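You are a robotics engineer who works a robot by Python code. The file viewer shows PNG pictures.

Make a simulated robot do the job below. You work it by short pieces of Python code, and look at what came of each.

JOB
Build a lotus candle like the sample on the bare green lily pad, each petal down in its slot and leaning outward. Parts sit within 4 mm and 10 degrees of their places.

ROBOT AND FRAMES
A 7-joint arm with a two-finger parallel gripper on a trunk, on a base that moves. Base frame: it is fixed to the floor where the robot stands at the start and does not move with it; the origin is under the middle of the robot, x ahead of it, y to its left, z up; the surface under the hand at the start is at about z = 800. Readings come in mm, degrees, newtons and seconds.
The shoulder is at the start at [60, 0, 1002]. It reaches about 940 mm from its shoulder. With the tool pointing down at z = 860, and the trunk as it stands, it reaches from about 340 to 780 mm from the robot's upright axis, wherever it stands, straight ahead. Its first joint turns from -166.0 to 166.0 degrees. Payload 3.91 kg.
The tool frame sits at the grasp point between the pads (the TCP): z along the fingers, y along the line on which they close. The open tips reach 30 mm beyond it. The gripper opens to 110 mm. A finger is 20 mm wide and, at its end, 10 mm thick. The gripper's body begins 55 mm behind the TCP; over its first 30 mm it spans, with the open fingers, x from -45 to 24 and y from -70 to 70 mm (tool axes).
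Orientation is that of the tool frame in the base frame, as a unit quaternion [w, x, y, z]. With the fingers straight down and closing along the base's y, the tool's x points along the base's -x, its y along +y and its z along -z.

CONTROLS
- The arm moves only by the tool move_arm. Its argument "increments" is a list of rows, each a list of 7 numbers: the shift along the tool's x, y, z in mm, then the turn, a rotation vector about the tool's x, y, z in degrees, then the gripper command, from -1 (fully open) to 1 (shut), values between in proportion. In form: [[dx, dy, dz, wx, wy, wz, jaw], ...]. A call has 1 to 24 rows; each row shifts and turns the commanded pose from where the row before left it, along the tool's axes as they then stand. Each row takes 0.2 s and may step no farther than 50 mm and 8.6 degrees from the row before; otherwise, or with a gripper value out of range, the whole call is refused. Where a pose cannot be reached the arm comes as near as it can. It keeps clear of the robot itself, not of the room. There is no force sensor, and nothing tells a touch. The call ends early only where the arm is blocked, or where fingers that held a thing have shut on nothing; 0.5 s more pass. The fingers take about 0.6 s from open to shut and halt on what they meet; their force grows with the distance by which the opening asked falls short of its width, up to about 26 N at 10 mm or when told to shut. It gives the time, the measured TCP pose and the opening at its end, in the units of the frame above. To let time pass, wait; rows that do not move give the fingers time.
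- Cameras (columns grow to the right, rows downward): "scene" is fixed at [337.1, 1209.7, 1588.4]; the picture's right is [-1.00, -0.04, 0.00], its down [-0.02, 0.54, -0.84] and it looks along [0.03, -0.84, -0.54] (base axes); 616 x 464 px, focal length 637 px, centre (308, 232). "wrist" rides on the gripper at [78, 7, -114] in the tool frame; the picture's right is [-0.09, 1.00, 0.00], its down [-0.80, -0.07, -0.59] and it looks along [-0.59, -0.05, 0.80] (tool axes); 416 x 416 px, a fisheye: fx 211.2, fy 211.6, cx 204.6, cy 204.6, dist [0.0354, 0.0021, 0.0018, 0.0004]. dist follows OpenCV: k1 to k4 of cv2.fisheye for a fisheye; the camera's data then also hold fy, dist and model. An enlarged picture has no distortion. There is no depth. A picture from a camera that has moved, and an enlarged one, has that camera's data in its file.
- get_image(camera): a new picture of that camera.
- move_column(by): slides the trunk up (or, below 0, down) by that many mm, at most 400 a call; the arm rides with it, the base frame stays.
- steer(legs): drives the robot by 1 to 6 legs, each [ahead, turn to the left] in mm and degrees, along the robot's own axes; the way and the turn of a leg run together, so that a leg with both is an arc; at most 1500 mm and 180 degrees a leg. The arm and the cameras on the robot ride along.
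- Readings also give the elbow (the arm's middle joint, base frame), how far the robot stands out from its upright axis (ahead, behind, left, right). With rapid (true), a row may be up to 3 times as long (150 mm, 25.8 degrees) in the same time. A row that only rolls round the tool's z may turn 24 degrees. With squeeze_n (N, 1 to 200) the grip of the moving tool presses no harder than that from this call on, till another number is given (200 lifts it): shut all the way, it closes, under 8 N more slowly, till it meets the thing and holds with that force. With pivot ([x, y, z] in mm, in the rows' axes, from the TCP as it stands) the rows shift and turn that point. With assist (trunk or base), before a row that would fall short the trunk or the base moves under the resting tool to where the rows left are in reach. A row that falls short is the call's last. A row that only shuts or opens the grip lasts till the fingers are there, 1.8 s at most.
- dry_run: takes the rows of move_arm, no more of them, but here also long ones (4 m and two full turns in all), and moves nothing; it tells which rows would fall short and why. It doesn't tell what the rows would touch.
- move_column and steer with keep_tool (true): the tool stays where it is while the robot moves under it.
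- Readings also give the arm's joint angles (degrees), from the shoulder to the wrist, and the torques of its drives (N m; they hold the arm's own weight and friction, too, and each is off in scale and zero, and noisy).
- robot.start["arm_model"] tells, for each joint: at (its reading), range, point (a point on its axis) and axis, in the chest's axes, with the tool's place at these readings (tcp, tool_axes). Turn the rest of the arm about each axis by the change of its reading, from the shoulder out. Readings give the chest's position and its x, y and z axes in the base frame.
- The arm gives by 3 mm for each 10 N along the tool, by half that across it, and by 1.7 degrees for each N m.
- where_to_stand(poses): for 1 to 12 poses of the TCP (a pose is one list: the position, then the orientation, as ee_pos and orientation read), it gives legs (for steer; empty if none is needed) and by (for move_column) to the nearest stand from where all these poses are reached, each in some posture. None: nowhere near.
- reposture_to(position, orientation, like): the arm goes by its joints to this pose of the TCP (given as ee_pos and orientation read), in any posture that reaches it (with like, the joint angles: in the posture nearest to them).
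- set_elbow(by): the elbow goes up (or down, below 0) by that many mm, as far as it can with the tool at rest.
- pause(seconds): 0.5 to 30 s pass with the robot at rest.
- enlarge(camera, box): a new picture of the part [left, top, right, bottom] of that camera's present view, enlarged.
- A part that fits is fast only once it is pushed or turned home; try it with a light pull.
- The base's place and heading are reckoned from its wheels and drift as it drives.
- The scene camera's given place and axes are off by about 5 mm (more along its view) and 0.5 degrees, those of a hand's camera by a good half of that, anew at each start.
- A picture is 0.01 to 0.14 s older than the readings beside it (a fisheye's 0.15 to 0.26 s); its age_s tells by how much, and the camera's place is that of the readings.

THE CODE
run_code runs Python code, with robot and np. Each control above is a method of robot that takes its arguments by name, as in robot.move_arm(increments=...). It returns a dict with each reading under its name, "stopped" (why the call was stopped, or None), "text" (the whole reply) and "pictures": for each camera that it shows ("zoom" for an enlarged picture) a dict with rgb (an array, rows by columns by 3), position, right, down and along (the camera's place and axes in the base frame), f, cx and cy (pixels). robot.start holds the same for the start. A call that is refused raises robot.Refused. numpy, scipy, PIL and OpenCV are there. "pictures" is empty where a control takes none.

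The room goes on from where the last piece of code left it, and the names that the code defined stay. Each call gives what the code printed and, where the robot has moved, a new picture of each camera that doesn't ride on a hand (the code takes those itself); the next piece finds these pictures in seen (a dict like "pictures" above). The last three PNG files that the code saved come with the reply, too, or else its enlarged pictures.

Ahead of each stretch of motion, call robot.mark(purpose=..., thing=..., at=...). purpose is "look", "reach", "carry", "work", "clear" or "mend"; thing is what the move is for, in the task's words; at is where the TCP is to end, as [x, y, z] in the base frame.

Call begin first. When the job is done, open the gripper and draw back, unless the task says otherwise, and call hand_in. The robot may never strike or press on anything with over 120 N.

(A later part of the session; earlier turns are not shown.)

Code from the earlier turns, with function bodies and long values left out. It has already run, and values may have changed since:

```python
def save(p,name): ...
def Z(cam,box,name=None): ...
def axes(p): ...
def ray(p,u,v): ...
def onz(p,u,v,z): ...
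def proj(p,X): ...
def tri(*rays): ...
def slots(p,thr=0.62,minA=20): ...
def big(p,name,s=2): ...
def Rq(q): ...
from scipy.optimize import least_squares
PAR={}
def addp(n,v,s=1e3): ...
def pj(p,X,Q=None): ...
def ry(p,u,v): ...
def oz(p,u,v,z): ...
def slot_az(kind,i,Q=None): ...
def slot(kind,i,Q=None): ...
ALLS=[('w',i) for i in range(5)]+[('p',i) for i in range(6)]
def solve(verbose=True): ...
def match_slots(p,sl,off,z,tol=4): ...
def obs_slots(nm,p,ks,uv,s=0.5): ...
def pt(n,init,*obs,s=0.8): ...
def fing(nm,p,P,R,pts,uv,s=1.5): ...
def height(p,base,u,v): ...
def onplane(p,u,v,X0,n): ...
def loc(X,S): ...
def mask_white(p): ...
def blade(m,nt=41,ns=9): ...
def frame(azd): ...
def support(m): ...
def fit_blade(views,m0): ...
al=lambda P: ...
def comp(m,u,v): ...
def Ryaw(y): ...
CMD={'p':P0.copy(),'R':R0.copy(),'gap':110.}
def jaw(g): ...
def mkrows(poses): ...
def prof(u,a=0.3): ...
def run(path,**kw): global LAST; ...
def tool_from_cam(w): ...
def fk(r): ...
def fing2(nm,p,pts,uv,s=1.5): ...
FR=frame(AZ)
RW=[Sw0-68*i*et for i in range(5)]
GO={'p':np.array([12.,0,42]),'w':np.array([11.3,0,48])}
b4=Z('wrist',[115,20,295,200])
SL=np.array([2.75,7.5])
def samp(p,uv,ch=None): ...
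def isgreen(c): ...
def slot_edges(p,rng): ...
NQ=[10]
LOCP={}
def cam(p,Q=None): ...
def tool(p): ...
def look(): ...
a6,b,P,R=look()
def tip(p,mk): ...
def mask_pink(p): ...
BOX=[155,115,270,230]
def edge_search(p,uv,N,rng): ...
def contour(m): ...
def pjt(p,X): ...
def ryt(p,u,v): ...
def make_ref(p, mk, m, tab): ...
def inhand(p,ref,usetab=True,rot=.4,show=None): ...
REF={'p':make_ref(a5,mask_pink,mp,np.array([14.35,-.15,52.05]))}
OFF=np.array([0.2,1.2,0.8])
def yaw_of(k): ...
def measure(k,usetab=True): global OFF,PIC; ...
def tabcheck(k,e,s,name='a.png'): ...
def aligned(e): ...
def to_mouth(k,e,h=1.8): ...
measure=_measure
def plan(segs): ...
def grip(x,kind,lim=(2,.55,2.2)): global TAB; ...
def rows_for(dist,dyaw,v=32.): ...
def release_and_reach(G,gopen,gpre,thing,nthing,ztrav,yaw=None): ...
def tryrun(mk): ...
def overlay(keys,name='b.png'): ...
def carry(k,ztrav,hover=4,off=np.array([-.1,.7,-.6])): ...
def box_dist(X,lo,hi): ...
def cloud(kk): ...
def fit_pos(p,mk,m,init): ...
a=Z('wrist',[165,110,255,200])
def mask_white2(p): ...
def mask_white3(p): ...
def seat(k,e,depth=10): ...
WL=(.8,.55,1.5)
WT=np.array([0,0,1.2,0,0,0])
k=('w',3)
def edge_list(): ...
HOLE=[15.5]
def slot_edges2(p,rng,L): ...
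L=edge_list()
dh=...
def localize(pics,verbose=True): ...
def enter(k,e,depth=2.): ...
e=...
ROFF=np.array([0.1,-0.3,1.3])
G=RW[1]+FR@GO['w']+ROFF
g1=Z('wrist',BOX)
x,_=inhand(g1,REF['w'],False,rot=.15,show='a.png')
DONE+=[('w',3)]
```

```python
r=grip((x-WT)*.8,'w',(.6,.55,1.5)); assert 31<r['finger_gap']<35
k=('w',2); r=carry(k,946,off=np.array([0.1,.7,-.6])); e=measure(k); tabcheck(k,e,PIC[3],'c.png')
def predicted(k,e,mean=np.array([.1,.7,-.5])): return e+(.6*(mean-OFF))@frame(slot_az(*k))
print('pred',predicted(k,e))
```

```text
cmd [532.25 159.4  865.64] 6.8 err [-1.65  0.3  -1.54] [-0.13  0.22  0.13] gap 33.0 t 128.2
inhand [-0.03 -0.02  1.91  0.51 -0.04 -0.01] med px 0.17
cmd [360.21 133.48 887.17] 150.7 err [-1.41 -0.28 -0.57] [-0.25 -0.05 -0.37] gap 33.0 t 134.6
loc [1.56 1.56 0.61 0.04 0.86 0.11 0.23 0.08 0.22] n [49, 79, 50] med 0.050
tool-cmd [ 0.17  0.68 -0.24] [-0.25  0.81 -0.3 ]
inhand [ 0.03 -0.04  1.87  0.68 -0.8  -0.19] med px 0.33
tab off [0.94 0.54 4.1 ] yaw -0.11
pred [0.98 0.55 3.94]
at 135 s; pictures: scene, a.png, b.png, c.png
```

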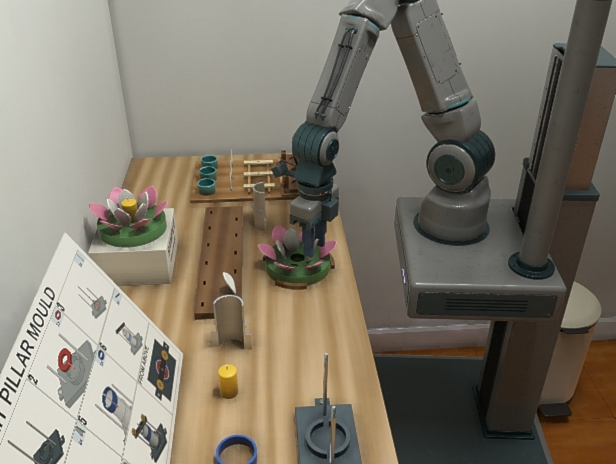

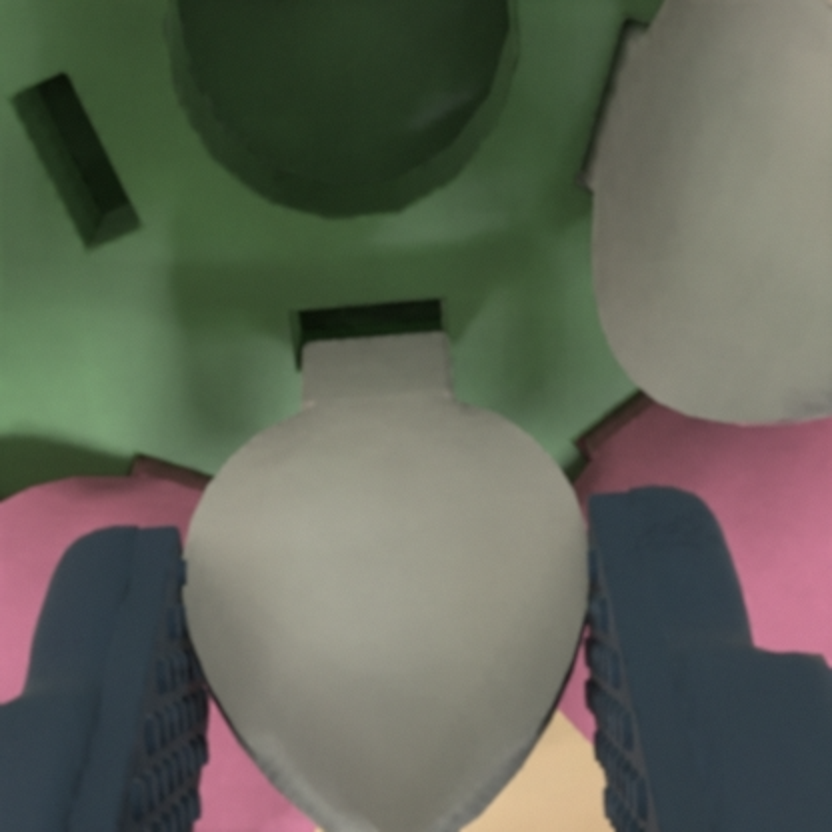

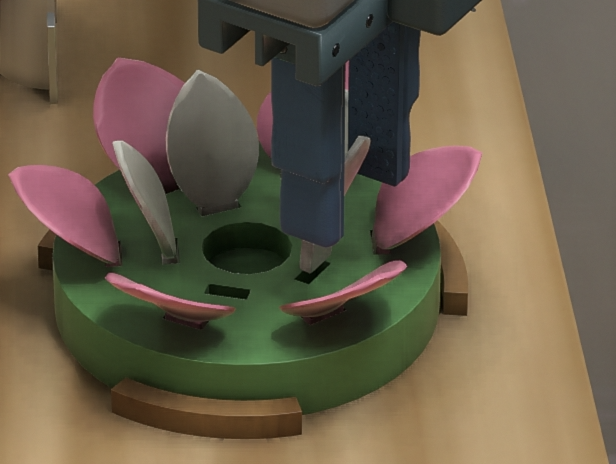

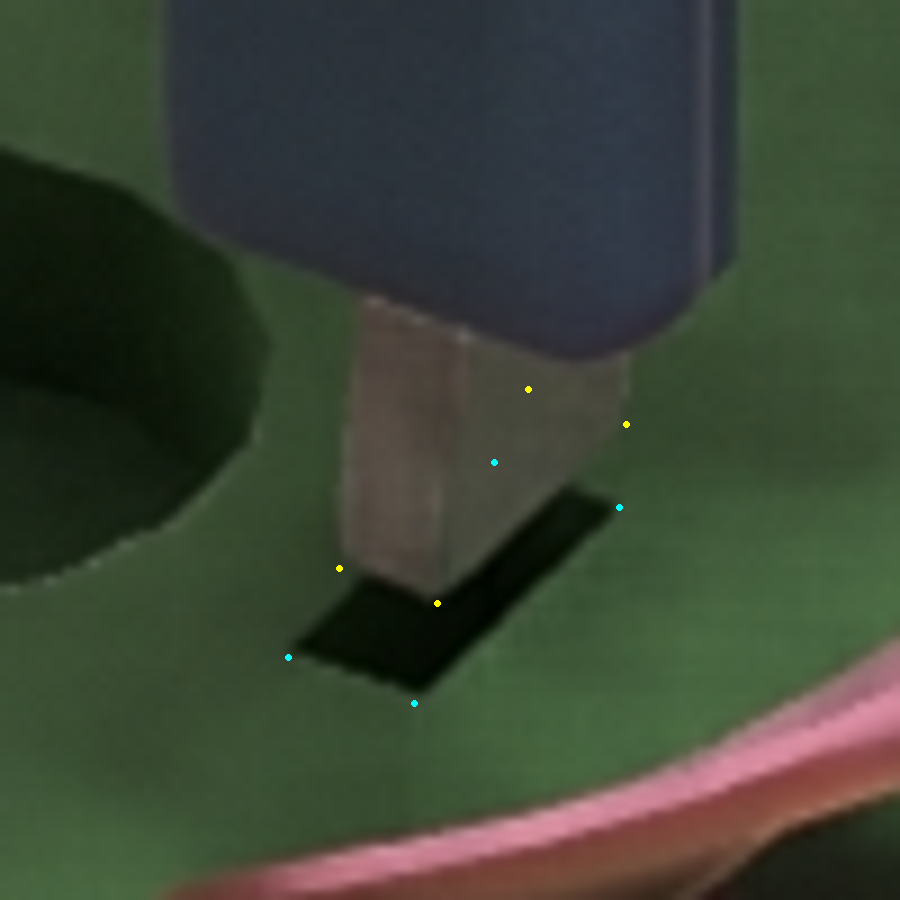

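```python
enter(k,np.array([.8,.5,4.1]),2.5); e=measure(k,False); tabcheck(k,e,PIC[3],'c.png')
if e[2]<-1.8 and abs(e[0])<.9 and abs(e[1])<.7:
    run(plan([([0,0,-10.4-e[2]],0,0,0,3)])); e=measure(k,False)
```

```text
cmd [361.15 133.52 880.57] 150.7 err [-1.75 -0.12  0.03] [-0.14 -0.08 -0.37] gap 33.0 t 135.7
loc [ 0.52  2.16 -0.11 -0.02  0.05 -0.09  0.2   0.07  0.19] n [39, 69, 39] med 0.065
tool-cmd [-0.09  0.66 -1.14] [-0.12 -0.05 -0.39]
inhand [ 0.28 -0.01  1.35  0.57 -1.37 -0.16] med px 0.25
tab off [-0.28 -0.25 -2.83] yaw -0.23
cmd [361.15 133.52 873.  ] 150.7 err [-0.85  0.68 -1.3 ] [-0.14 -0.08 -0.37] gap 33.0 t 136.8
loc [ 0.3   0.43 -0.13 -0.03  0.04 -0.04  0.16  0.12  0.16] n [42, 68, 44] med 0.069
tool-cmd [ 0.1 -0.1 -0.8] [-0.33 -0.02 -0.37]
inhand [ 0.24 -0.01  1.37  0.45 -1.83 -0.17] med px 0.21
tab off [ -0.58   0.58 -10.16] yaw -0.21
at 137 s; pictures: scene, c.png, a.png, b.png
```

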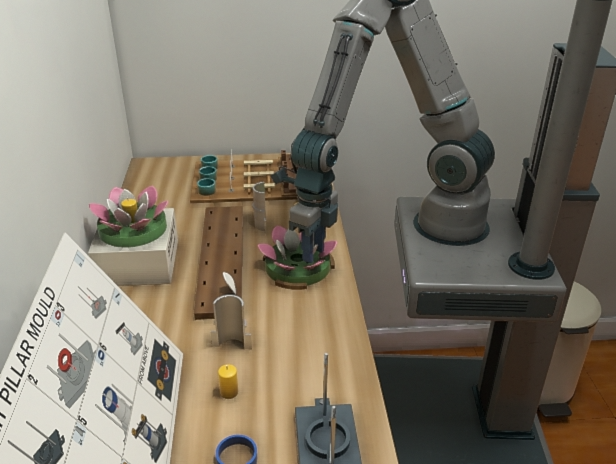

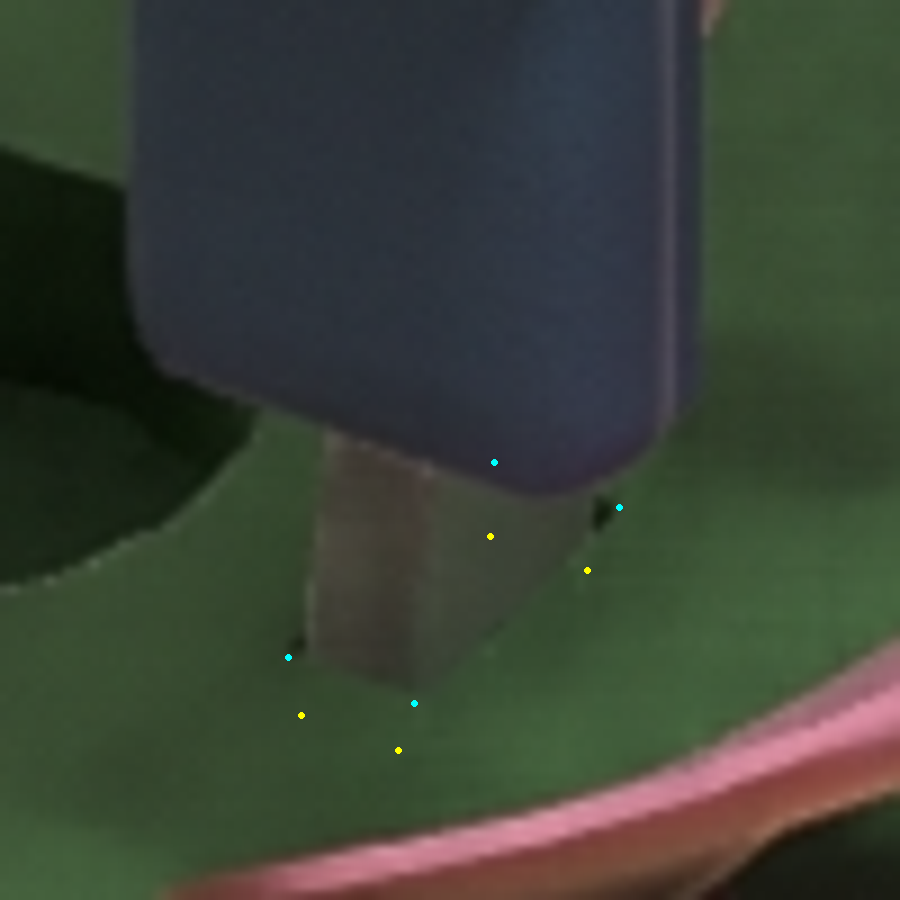

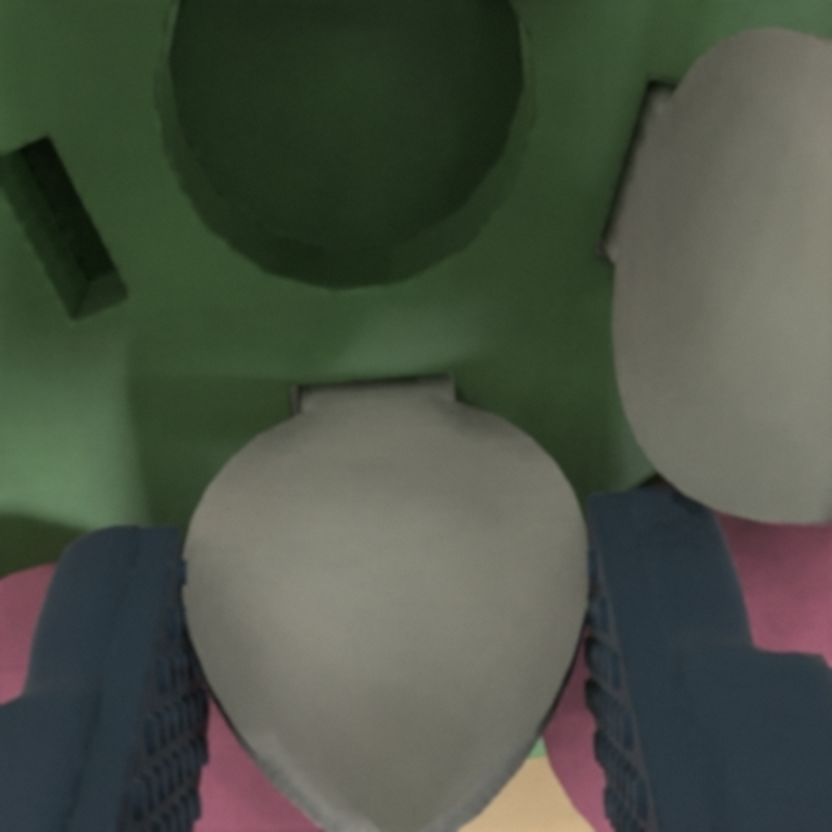

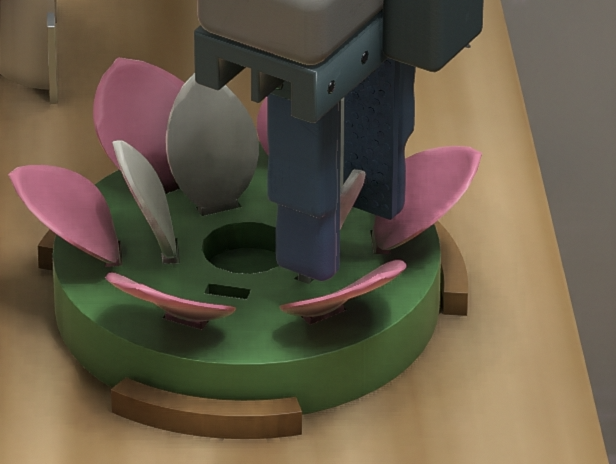

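```python
ROFF=np.array([0.7,-0.3,1.2])
G=RW[0]+FR@GO['w']+ROFF
r=release_and_reach(G,38.5,47,'white petal','white petal',926)
g1=Z('wrist',BOX); x,_=inhand(g1,REF['w'],False,rot=.15,show='a.png')
DONE+=[('w',2)]
overlay(DONE);
```

```text
cmd [361.15 133.52 873.  ] 150.7 err [-0.85  0.78 -1.4 ] [-0.22  0.06  0.22] gap 37.8 t 137.4
cmd [524.08 226.9  865.39] 6.8 err [-1.48 -0.2   0.11] [-0.23 -0.01  0.02] gap 47.3 t 143.5
inhand [ 0.11  0.45  1.88 -0.07 -0.1  -0.01] med px 0.14
at 144 s; pictures: scene, a.png, b.png
```

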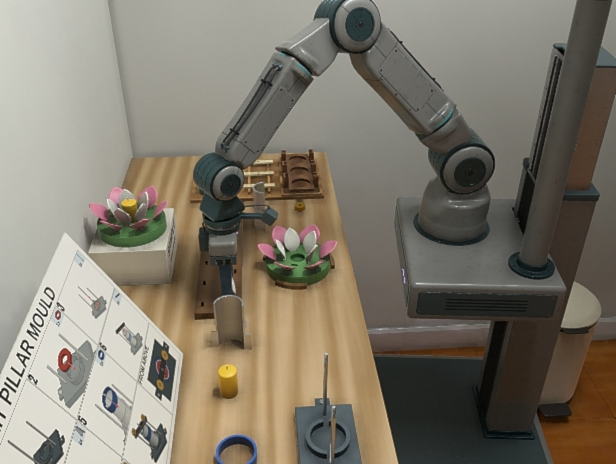

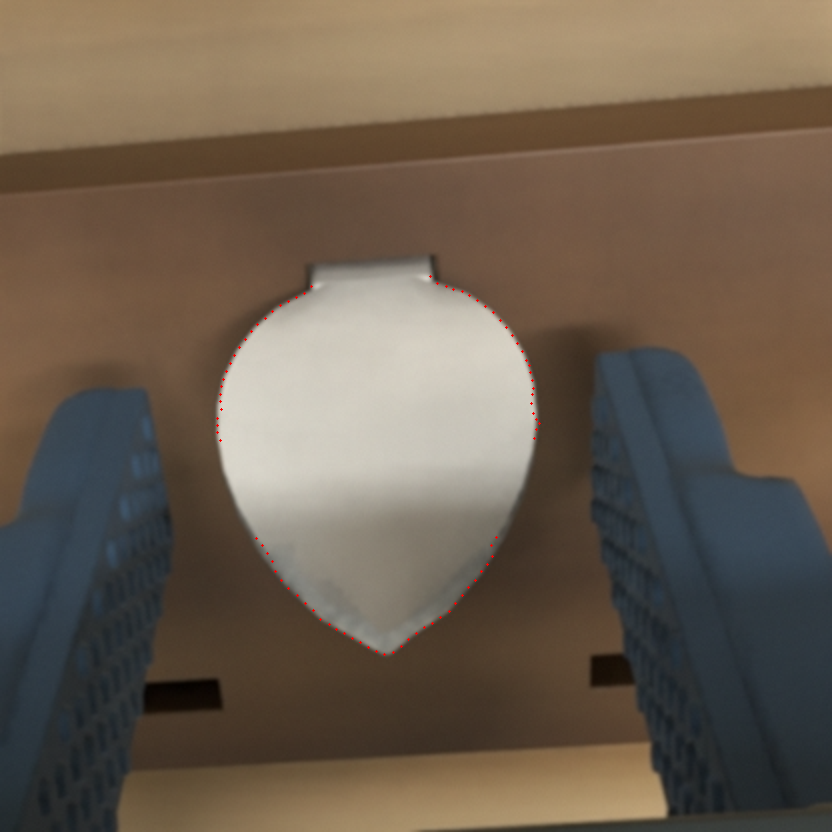

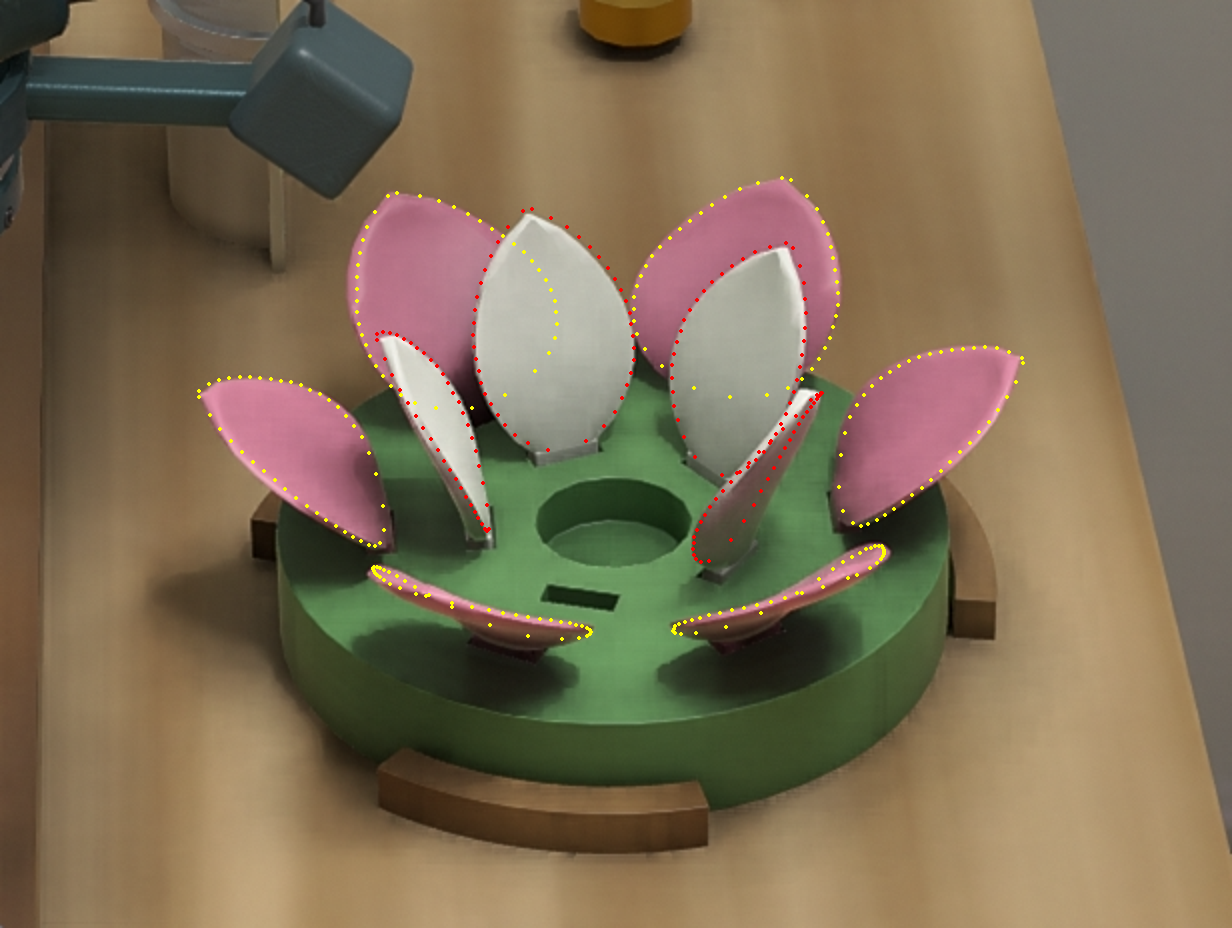

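```python
r=grip(x-WT,'w',WL); assert 31<r['finger_gap']<35
k=('w',1); r=carry(k,946,off=np.array([0.,.6,-.6])); e=measure(k); tabcheck(k,e,PIC[3],'c.png')
print('pred',predicted(k,e))
```

```text
cmd [524.08 226.9  865.39] 6.8 err [-1.38  0.1   0.01] [-0.23 -0.01  0.02] gap 32.9 t 144.8
inhand [ 0.35 -0.01  1.56 -0.06 -0.01 -0.01] med px 0.16
cmd [402.22 153.35 886.82] 78.7 err [-1.42 -1.55 -1.02] [ 0.    0.   -0.15] gap 32.9 t 149.1
loc [ 0.07  1.05  1.56  0.08 -0.   -0.05  0.37  0.26  0.37] n [30, 58, 30] med 0.043
tool-cmd [-0.22 -0.53  0.31] [ 0.06  0.04 -0.24]
inhand [ 0.2  -0.    1.94 -0.21 -0.07 -0.03] med px 0.20
tab off [-0.91  0.2   4.51] yaw -0.21
pred [-0.15  0.15  4.03]
at 149 s; pictures: scene, a.png, b.png, c.png
```

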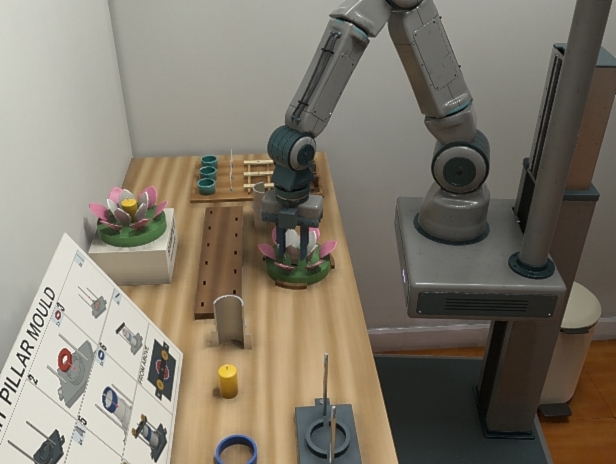

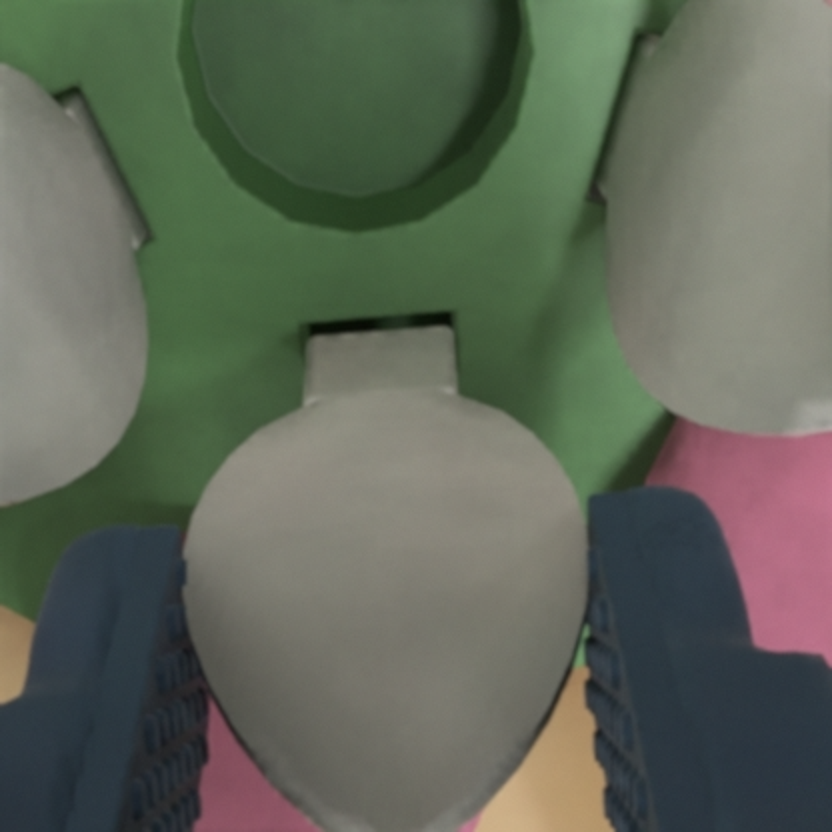

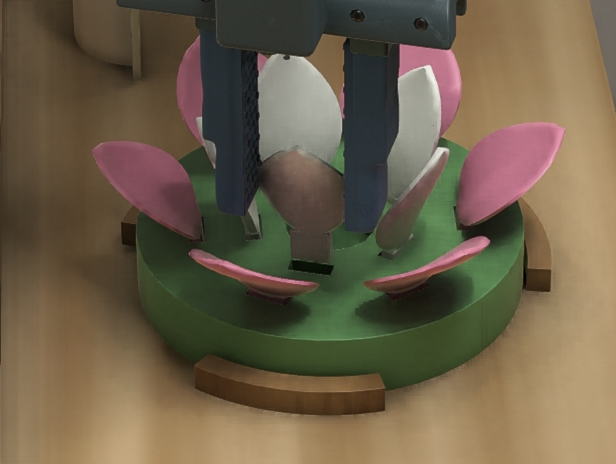

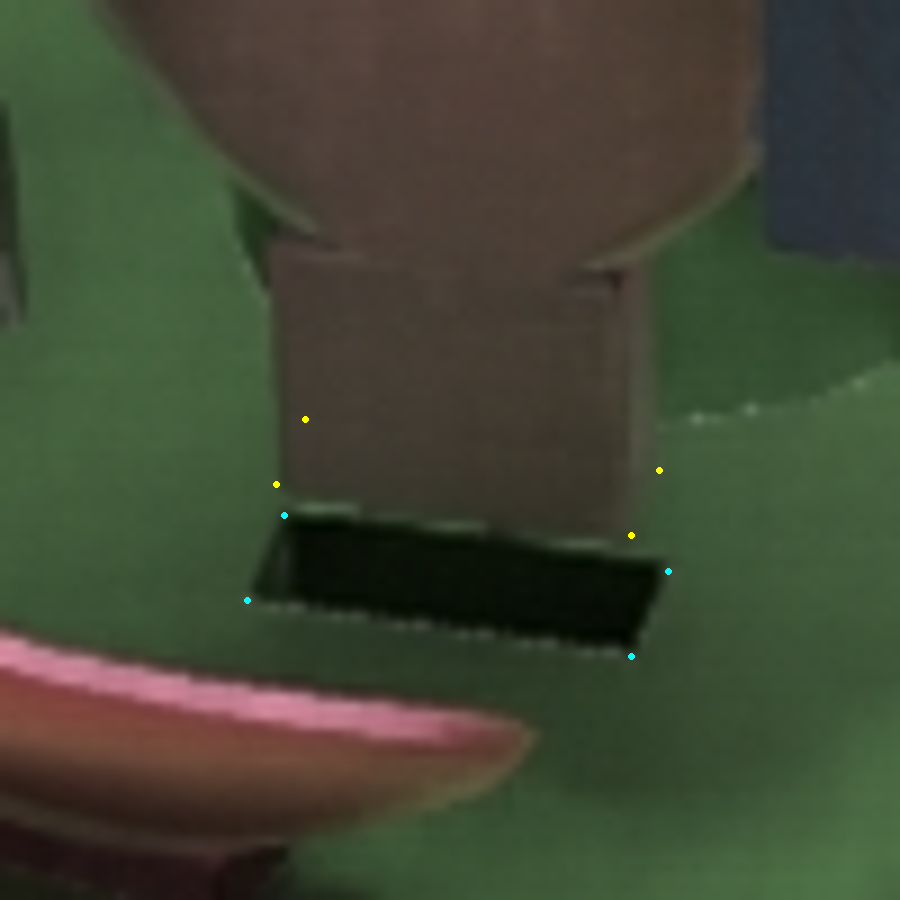

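```python
enter(k,np.array([-.3,.15,4.0]),2.5); e=measure(k,False); tabcheck(k,e,PIC[3],'c.png')
if e[2]<-1.8 and abs(e[0])<.9 and abs(e[1])<.7:
    run(plan([([0,0,-10.2-e[2]],0,0,0,3)])); e=measure(k,False)
```

```text
cmd [402.42 153.62 880.32] 78.7 err [-1.22 -0.02 -0.32] [ 0.    0.   -0.15] gap 32.9 t 150.2
loc [ 0.22 -0.32  0.58  0.02  0.01 -0.08  0.38  0.28  0.36] n [30, 58, 32] med 0.045
tool-cmd [-0.2  -0.7   0.47] [ 0.1   0.05 -0.31]
inhand [ 0.38  0.01  1.55 -0.21 -0.52 -0.07] med px 0.20
tab off [-0.65  0.04 -1.54] yaw -0.24
at 150 s; pictures: scene, a.png, b.png, c.png
```

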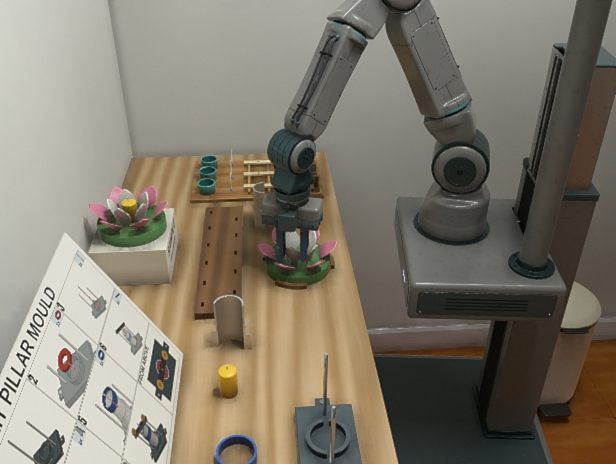

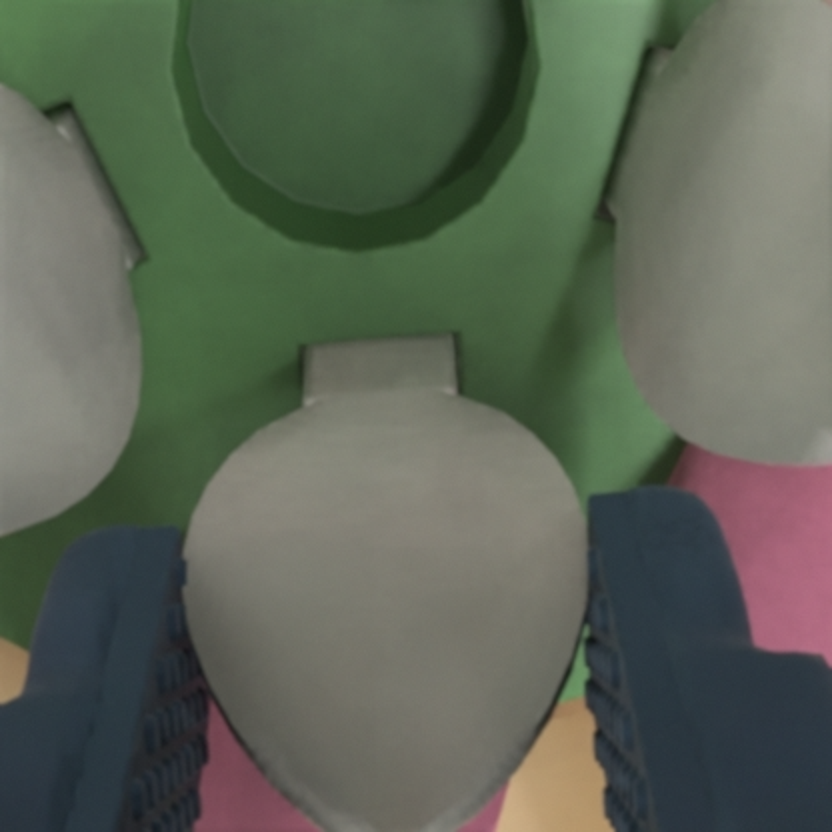

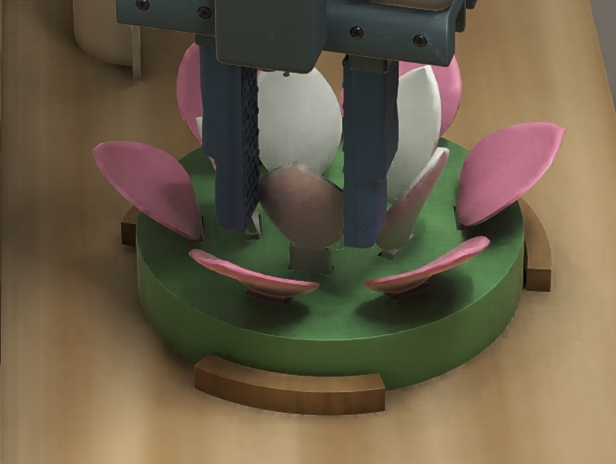

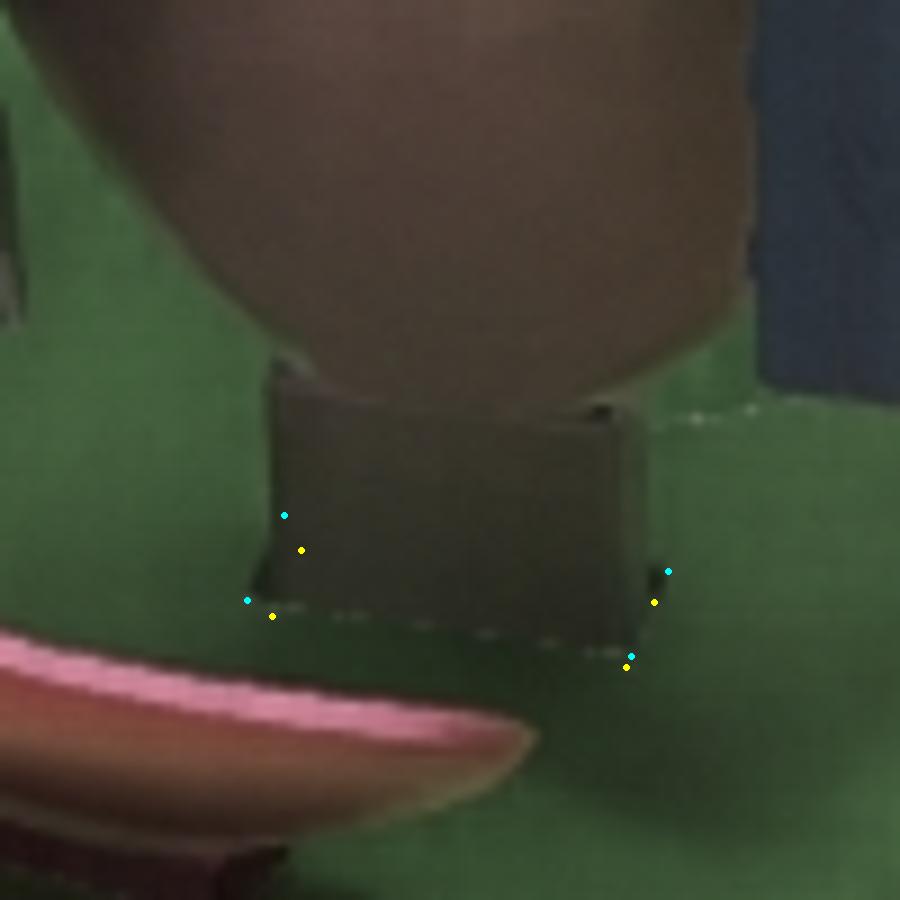

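```python
run(plan([(frame(slot_az(*k))@[.15,0,-8.0],0,0,0,3)])); e=measure(k,False)
sc2=Z('scene',[195,335,273,413]); big(sc2,'c.png'); print(pj(sc2,PAR['wick'])*2,PAR['wick'],PAR['tz'])
```

```text
cmd [402.45 153.77 872.32] 78.7 err [-0.95 -1.57  0.18] [-0.07  0.09 -0.15] gap 32.9 t 151.3
loc [-1.26  0.79  1.14  0.04  0.04 -0.02  0.35  0.28  0.37] n [27, 58, 30] med 0.042
tool-cmd [-0.2  -0.56  0.84] [ 0.01  0.   -0.17]
inhand [ 0.26  0.    1.79 -0.09  0.03 -0.05] med px 0.18
tab off [-0.66 -0.11 -9.28] yaw -0.12
[[531.5 365. ]] [488.87 470.44 860.25] [799.33]
at 151 s; pictures: scene, a.png, b.png, c.png
```

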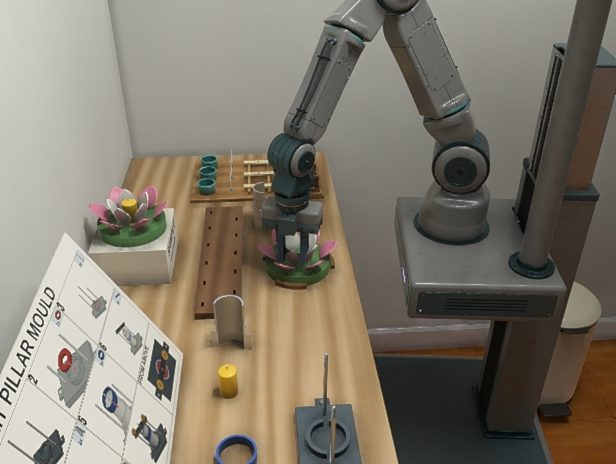

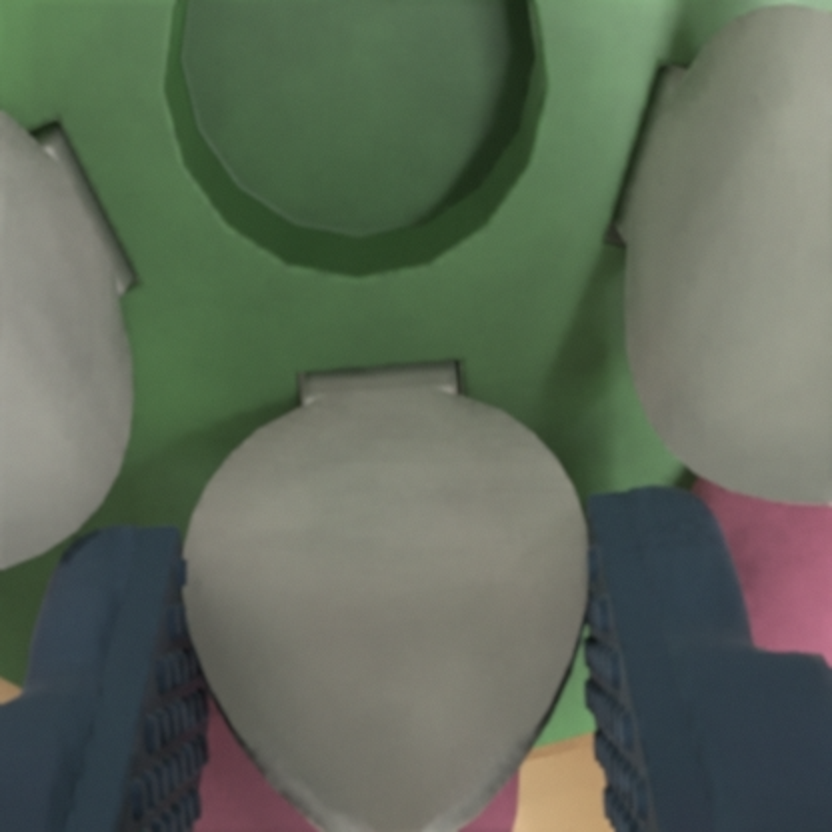

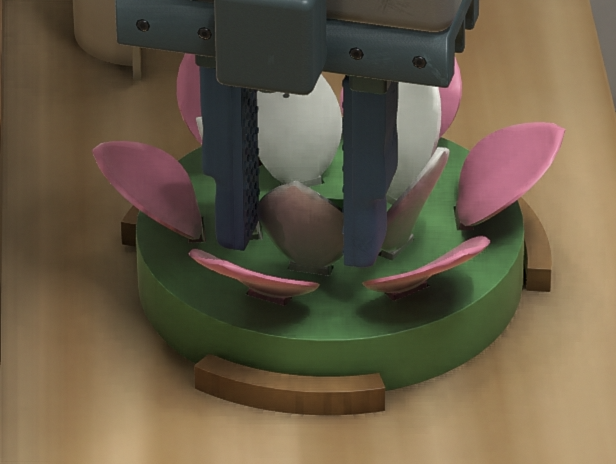

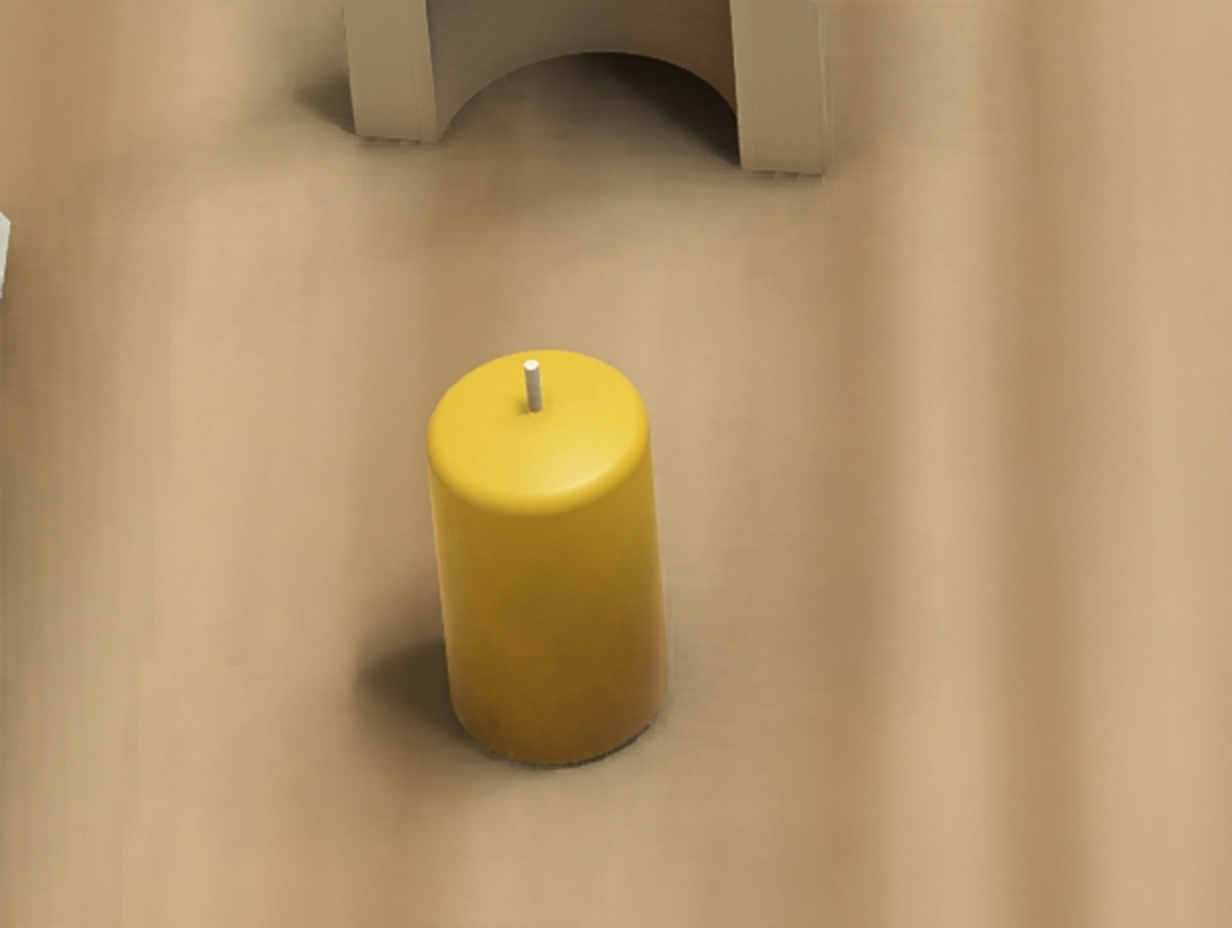

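```python
G=np.array([PAR['wick'][0],PAR['wick'][1]-.3,866.])
print(robot.dry_run(increments=mkrows([(CMD['p']+[0,0,74],CMD['R'],38),(G+[0,0,80],CMD['R'],48),(G,CMD['R'],48)]))['text'])
r=release_and_reach(G,38.5,48,'white petal','candle',947,yaw=CMD['yaw'])
g1=Z('wrist',[150,100,265,215]); big(g1,'a.png',3)
DONE+=[('w',1)]
sov=overlay(DONE); Z('scene',[185,320,275,410],'c.png');
```

```text
every row is in reach
cmd [402.45 153.77 872.32] 78.7 err [-0.95 -1.37  0.08] [-0.07  0.09 -0.15] gap 38.3 t 151.9
cmd [488.87 470.14 866.  ] 78.7 err [-3.67 -1.24 13.2 ] [ 0.37  0.45 -0.15] gap 48.0 t 156.2
at 156 s; pictures: scene, a.png, b.png, c.png
```

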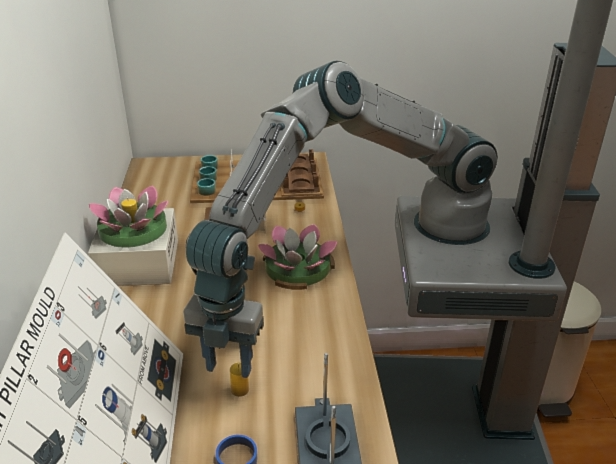

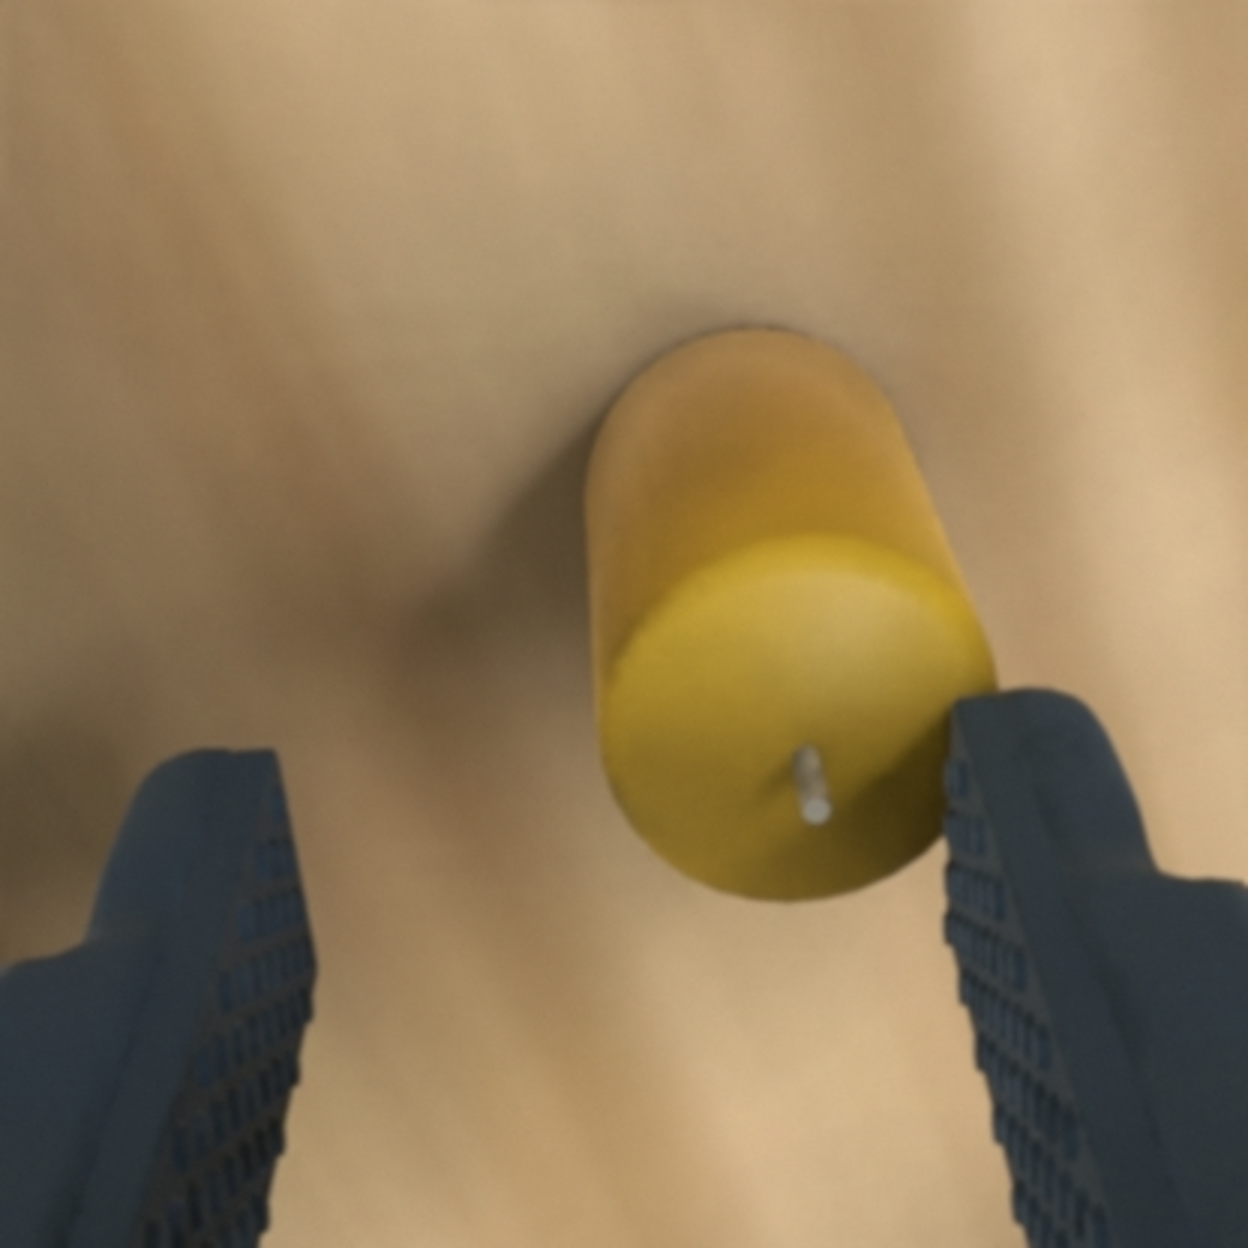

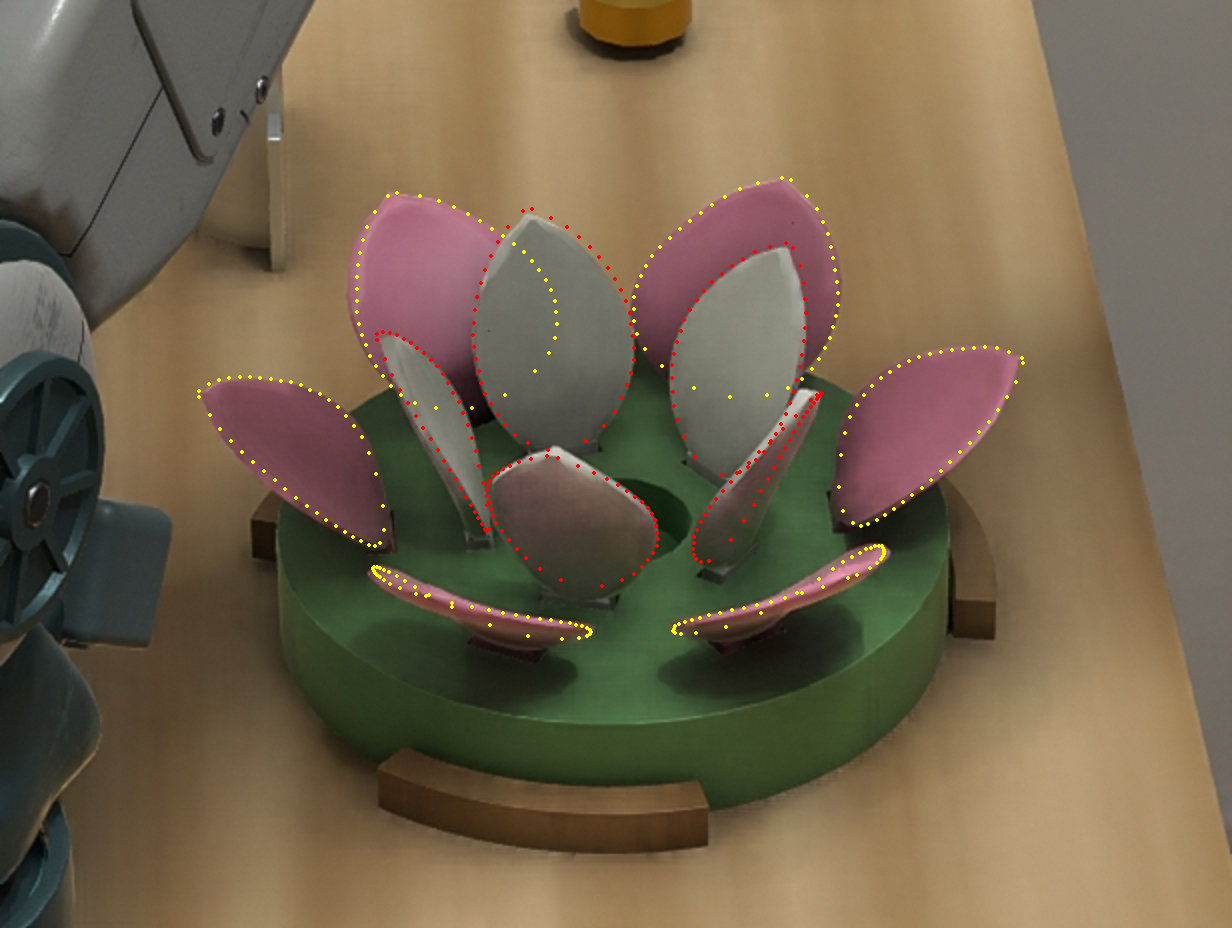

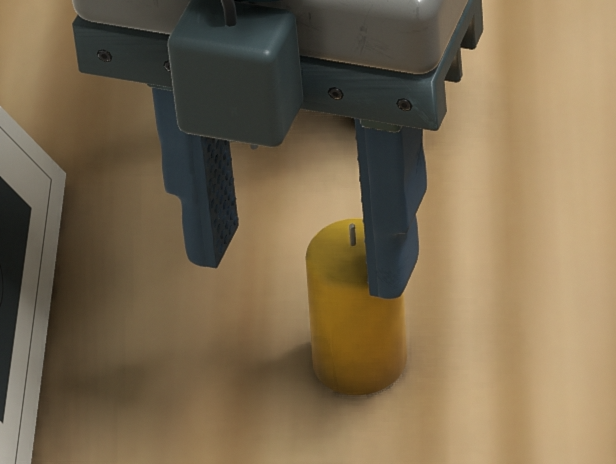

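```python
print(LAST['text'])
w=robot.get_image(camera='wrist')['pictures']['wrist']; big(w,'a.png',3)
sx=Z('scene',[160,280,300,420]); big(sx,'b.png')
sc3=Z('scene',[195,335,273,413]); big(sc3,'c.png')
print(tool(g1)[0], oz(g1,816/3,810/3,860.2))
```

```text
clock: 156.2
ee_pos: [485.2, 468.9, 879.2]
orientation: [-0.001, -0.633, 0.774, 0.005]
finger_gap: 48.0
joint angles: [-27.8, 54.5, 37.3, 70.2, -32.1, 65.6, -12.2]
joint torques: [-0.27, -7.75, 0.35, -0.24, -0.57, -0.49, 0.13]
elbow: [339.7, 173.0, 1197.4]
joints allow a turn about the tool's z of: [230.0, -170.0]
trunk travel left (down, up): [-447.0, 163.0]
robot x, y, heading: [0.2, 0.5, 0.0]
stands out: [546.0, 250.0, 521.0, 258.0]
chest position: [-0.8, -1.7, 1002.6]
chest axes: [[1.0, -0.0002, 0.0013], [0.0002, 1.0, 0.0014], [-0.0013, -0.0014, 1.0]]
[486.74 469.49 878.88] [471.41 465.25 860.2 ]
at 156 s; pictures: a.png, b.png, c.png
```

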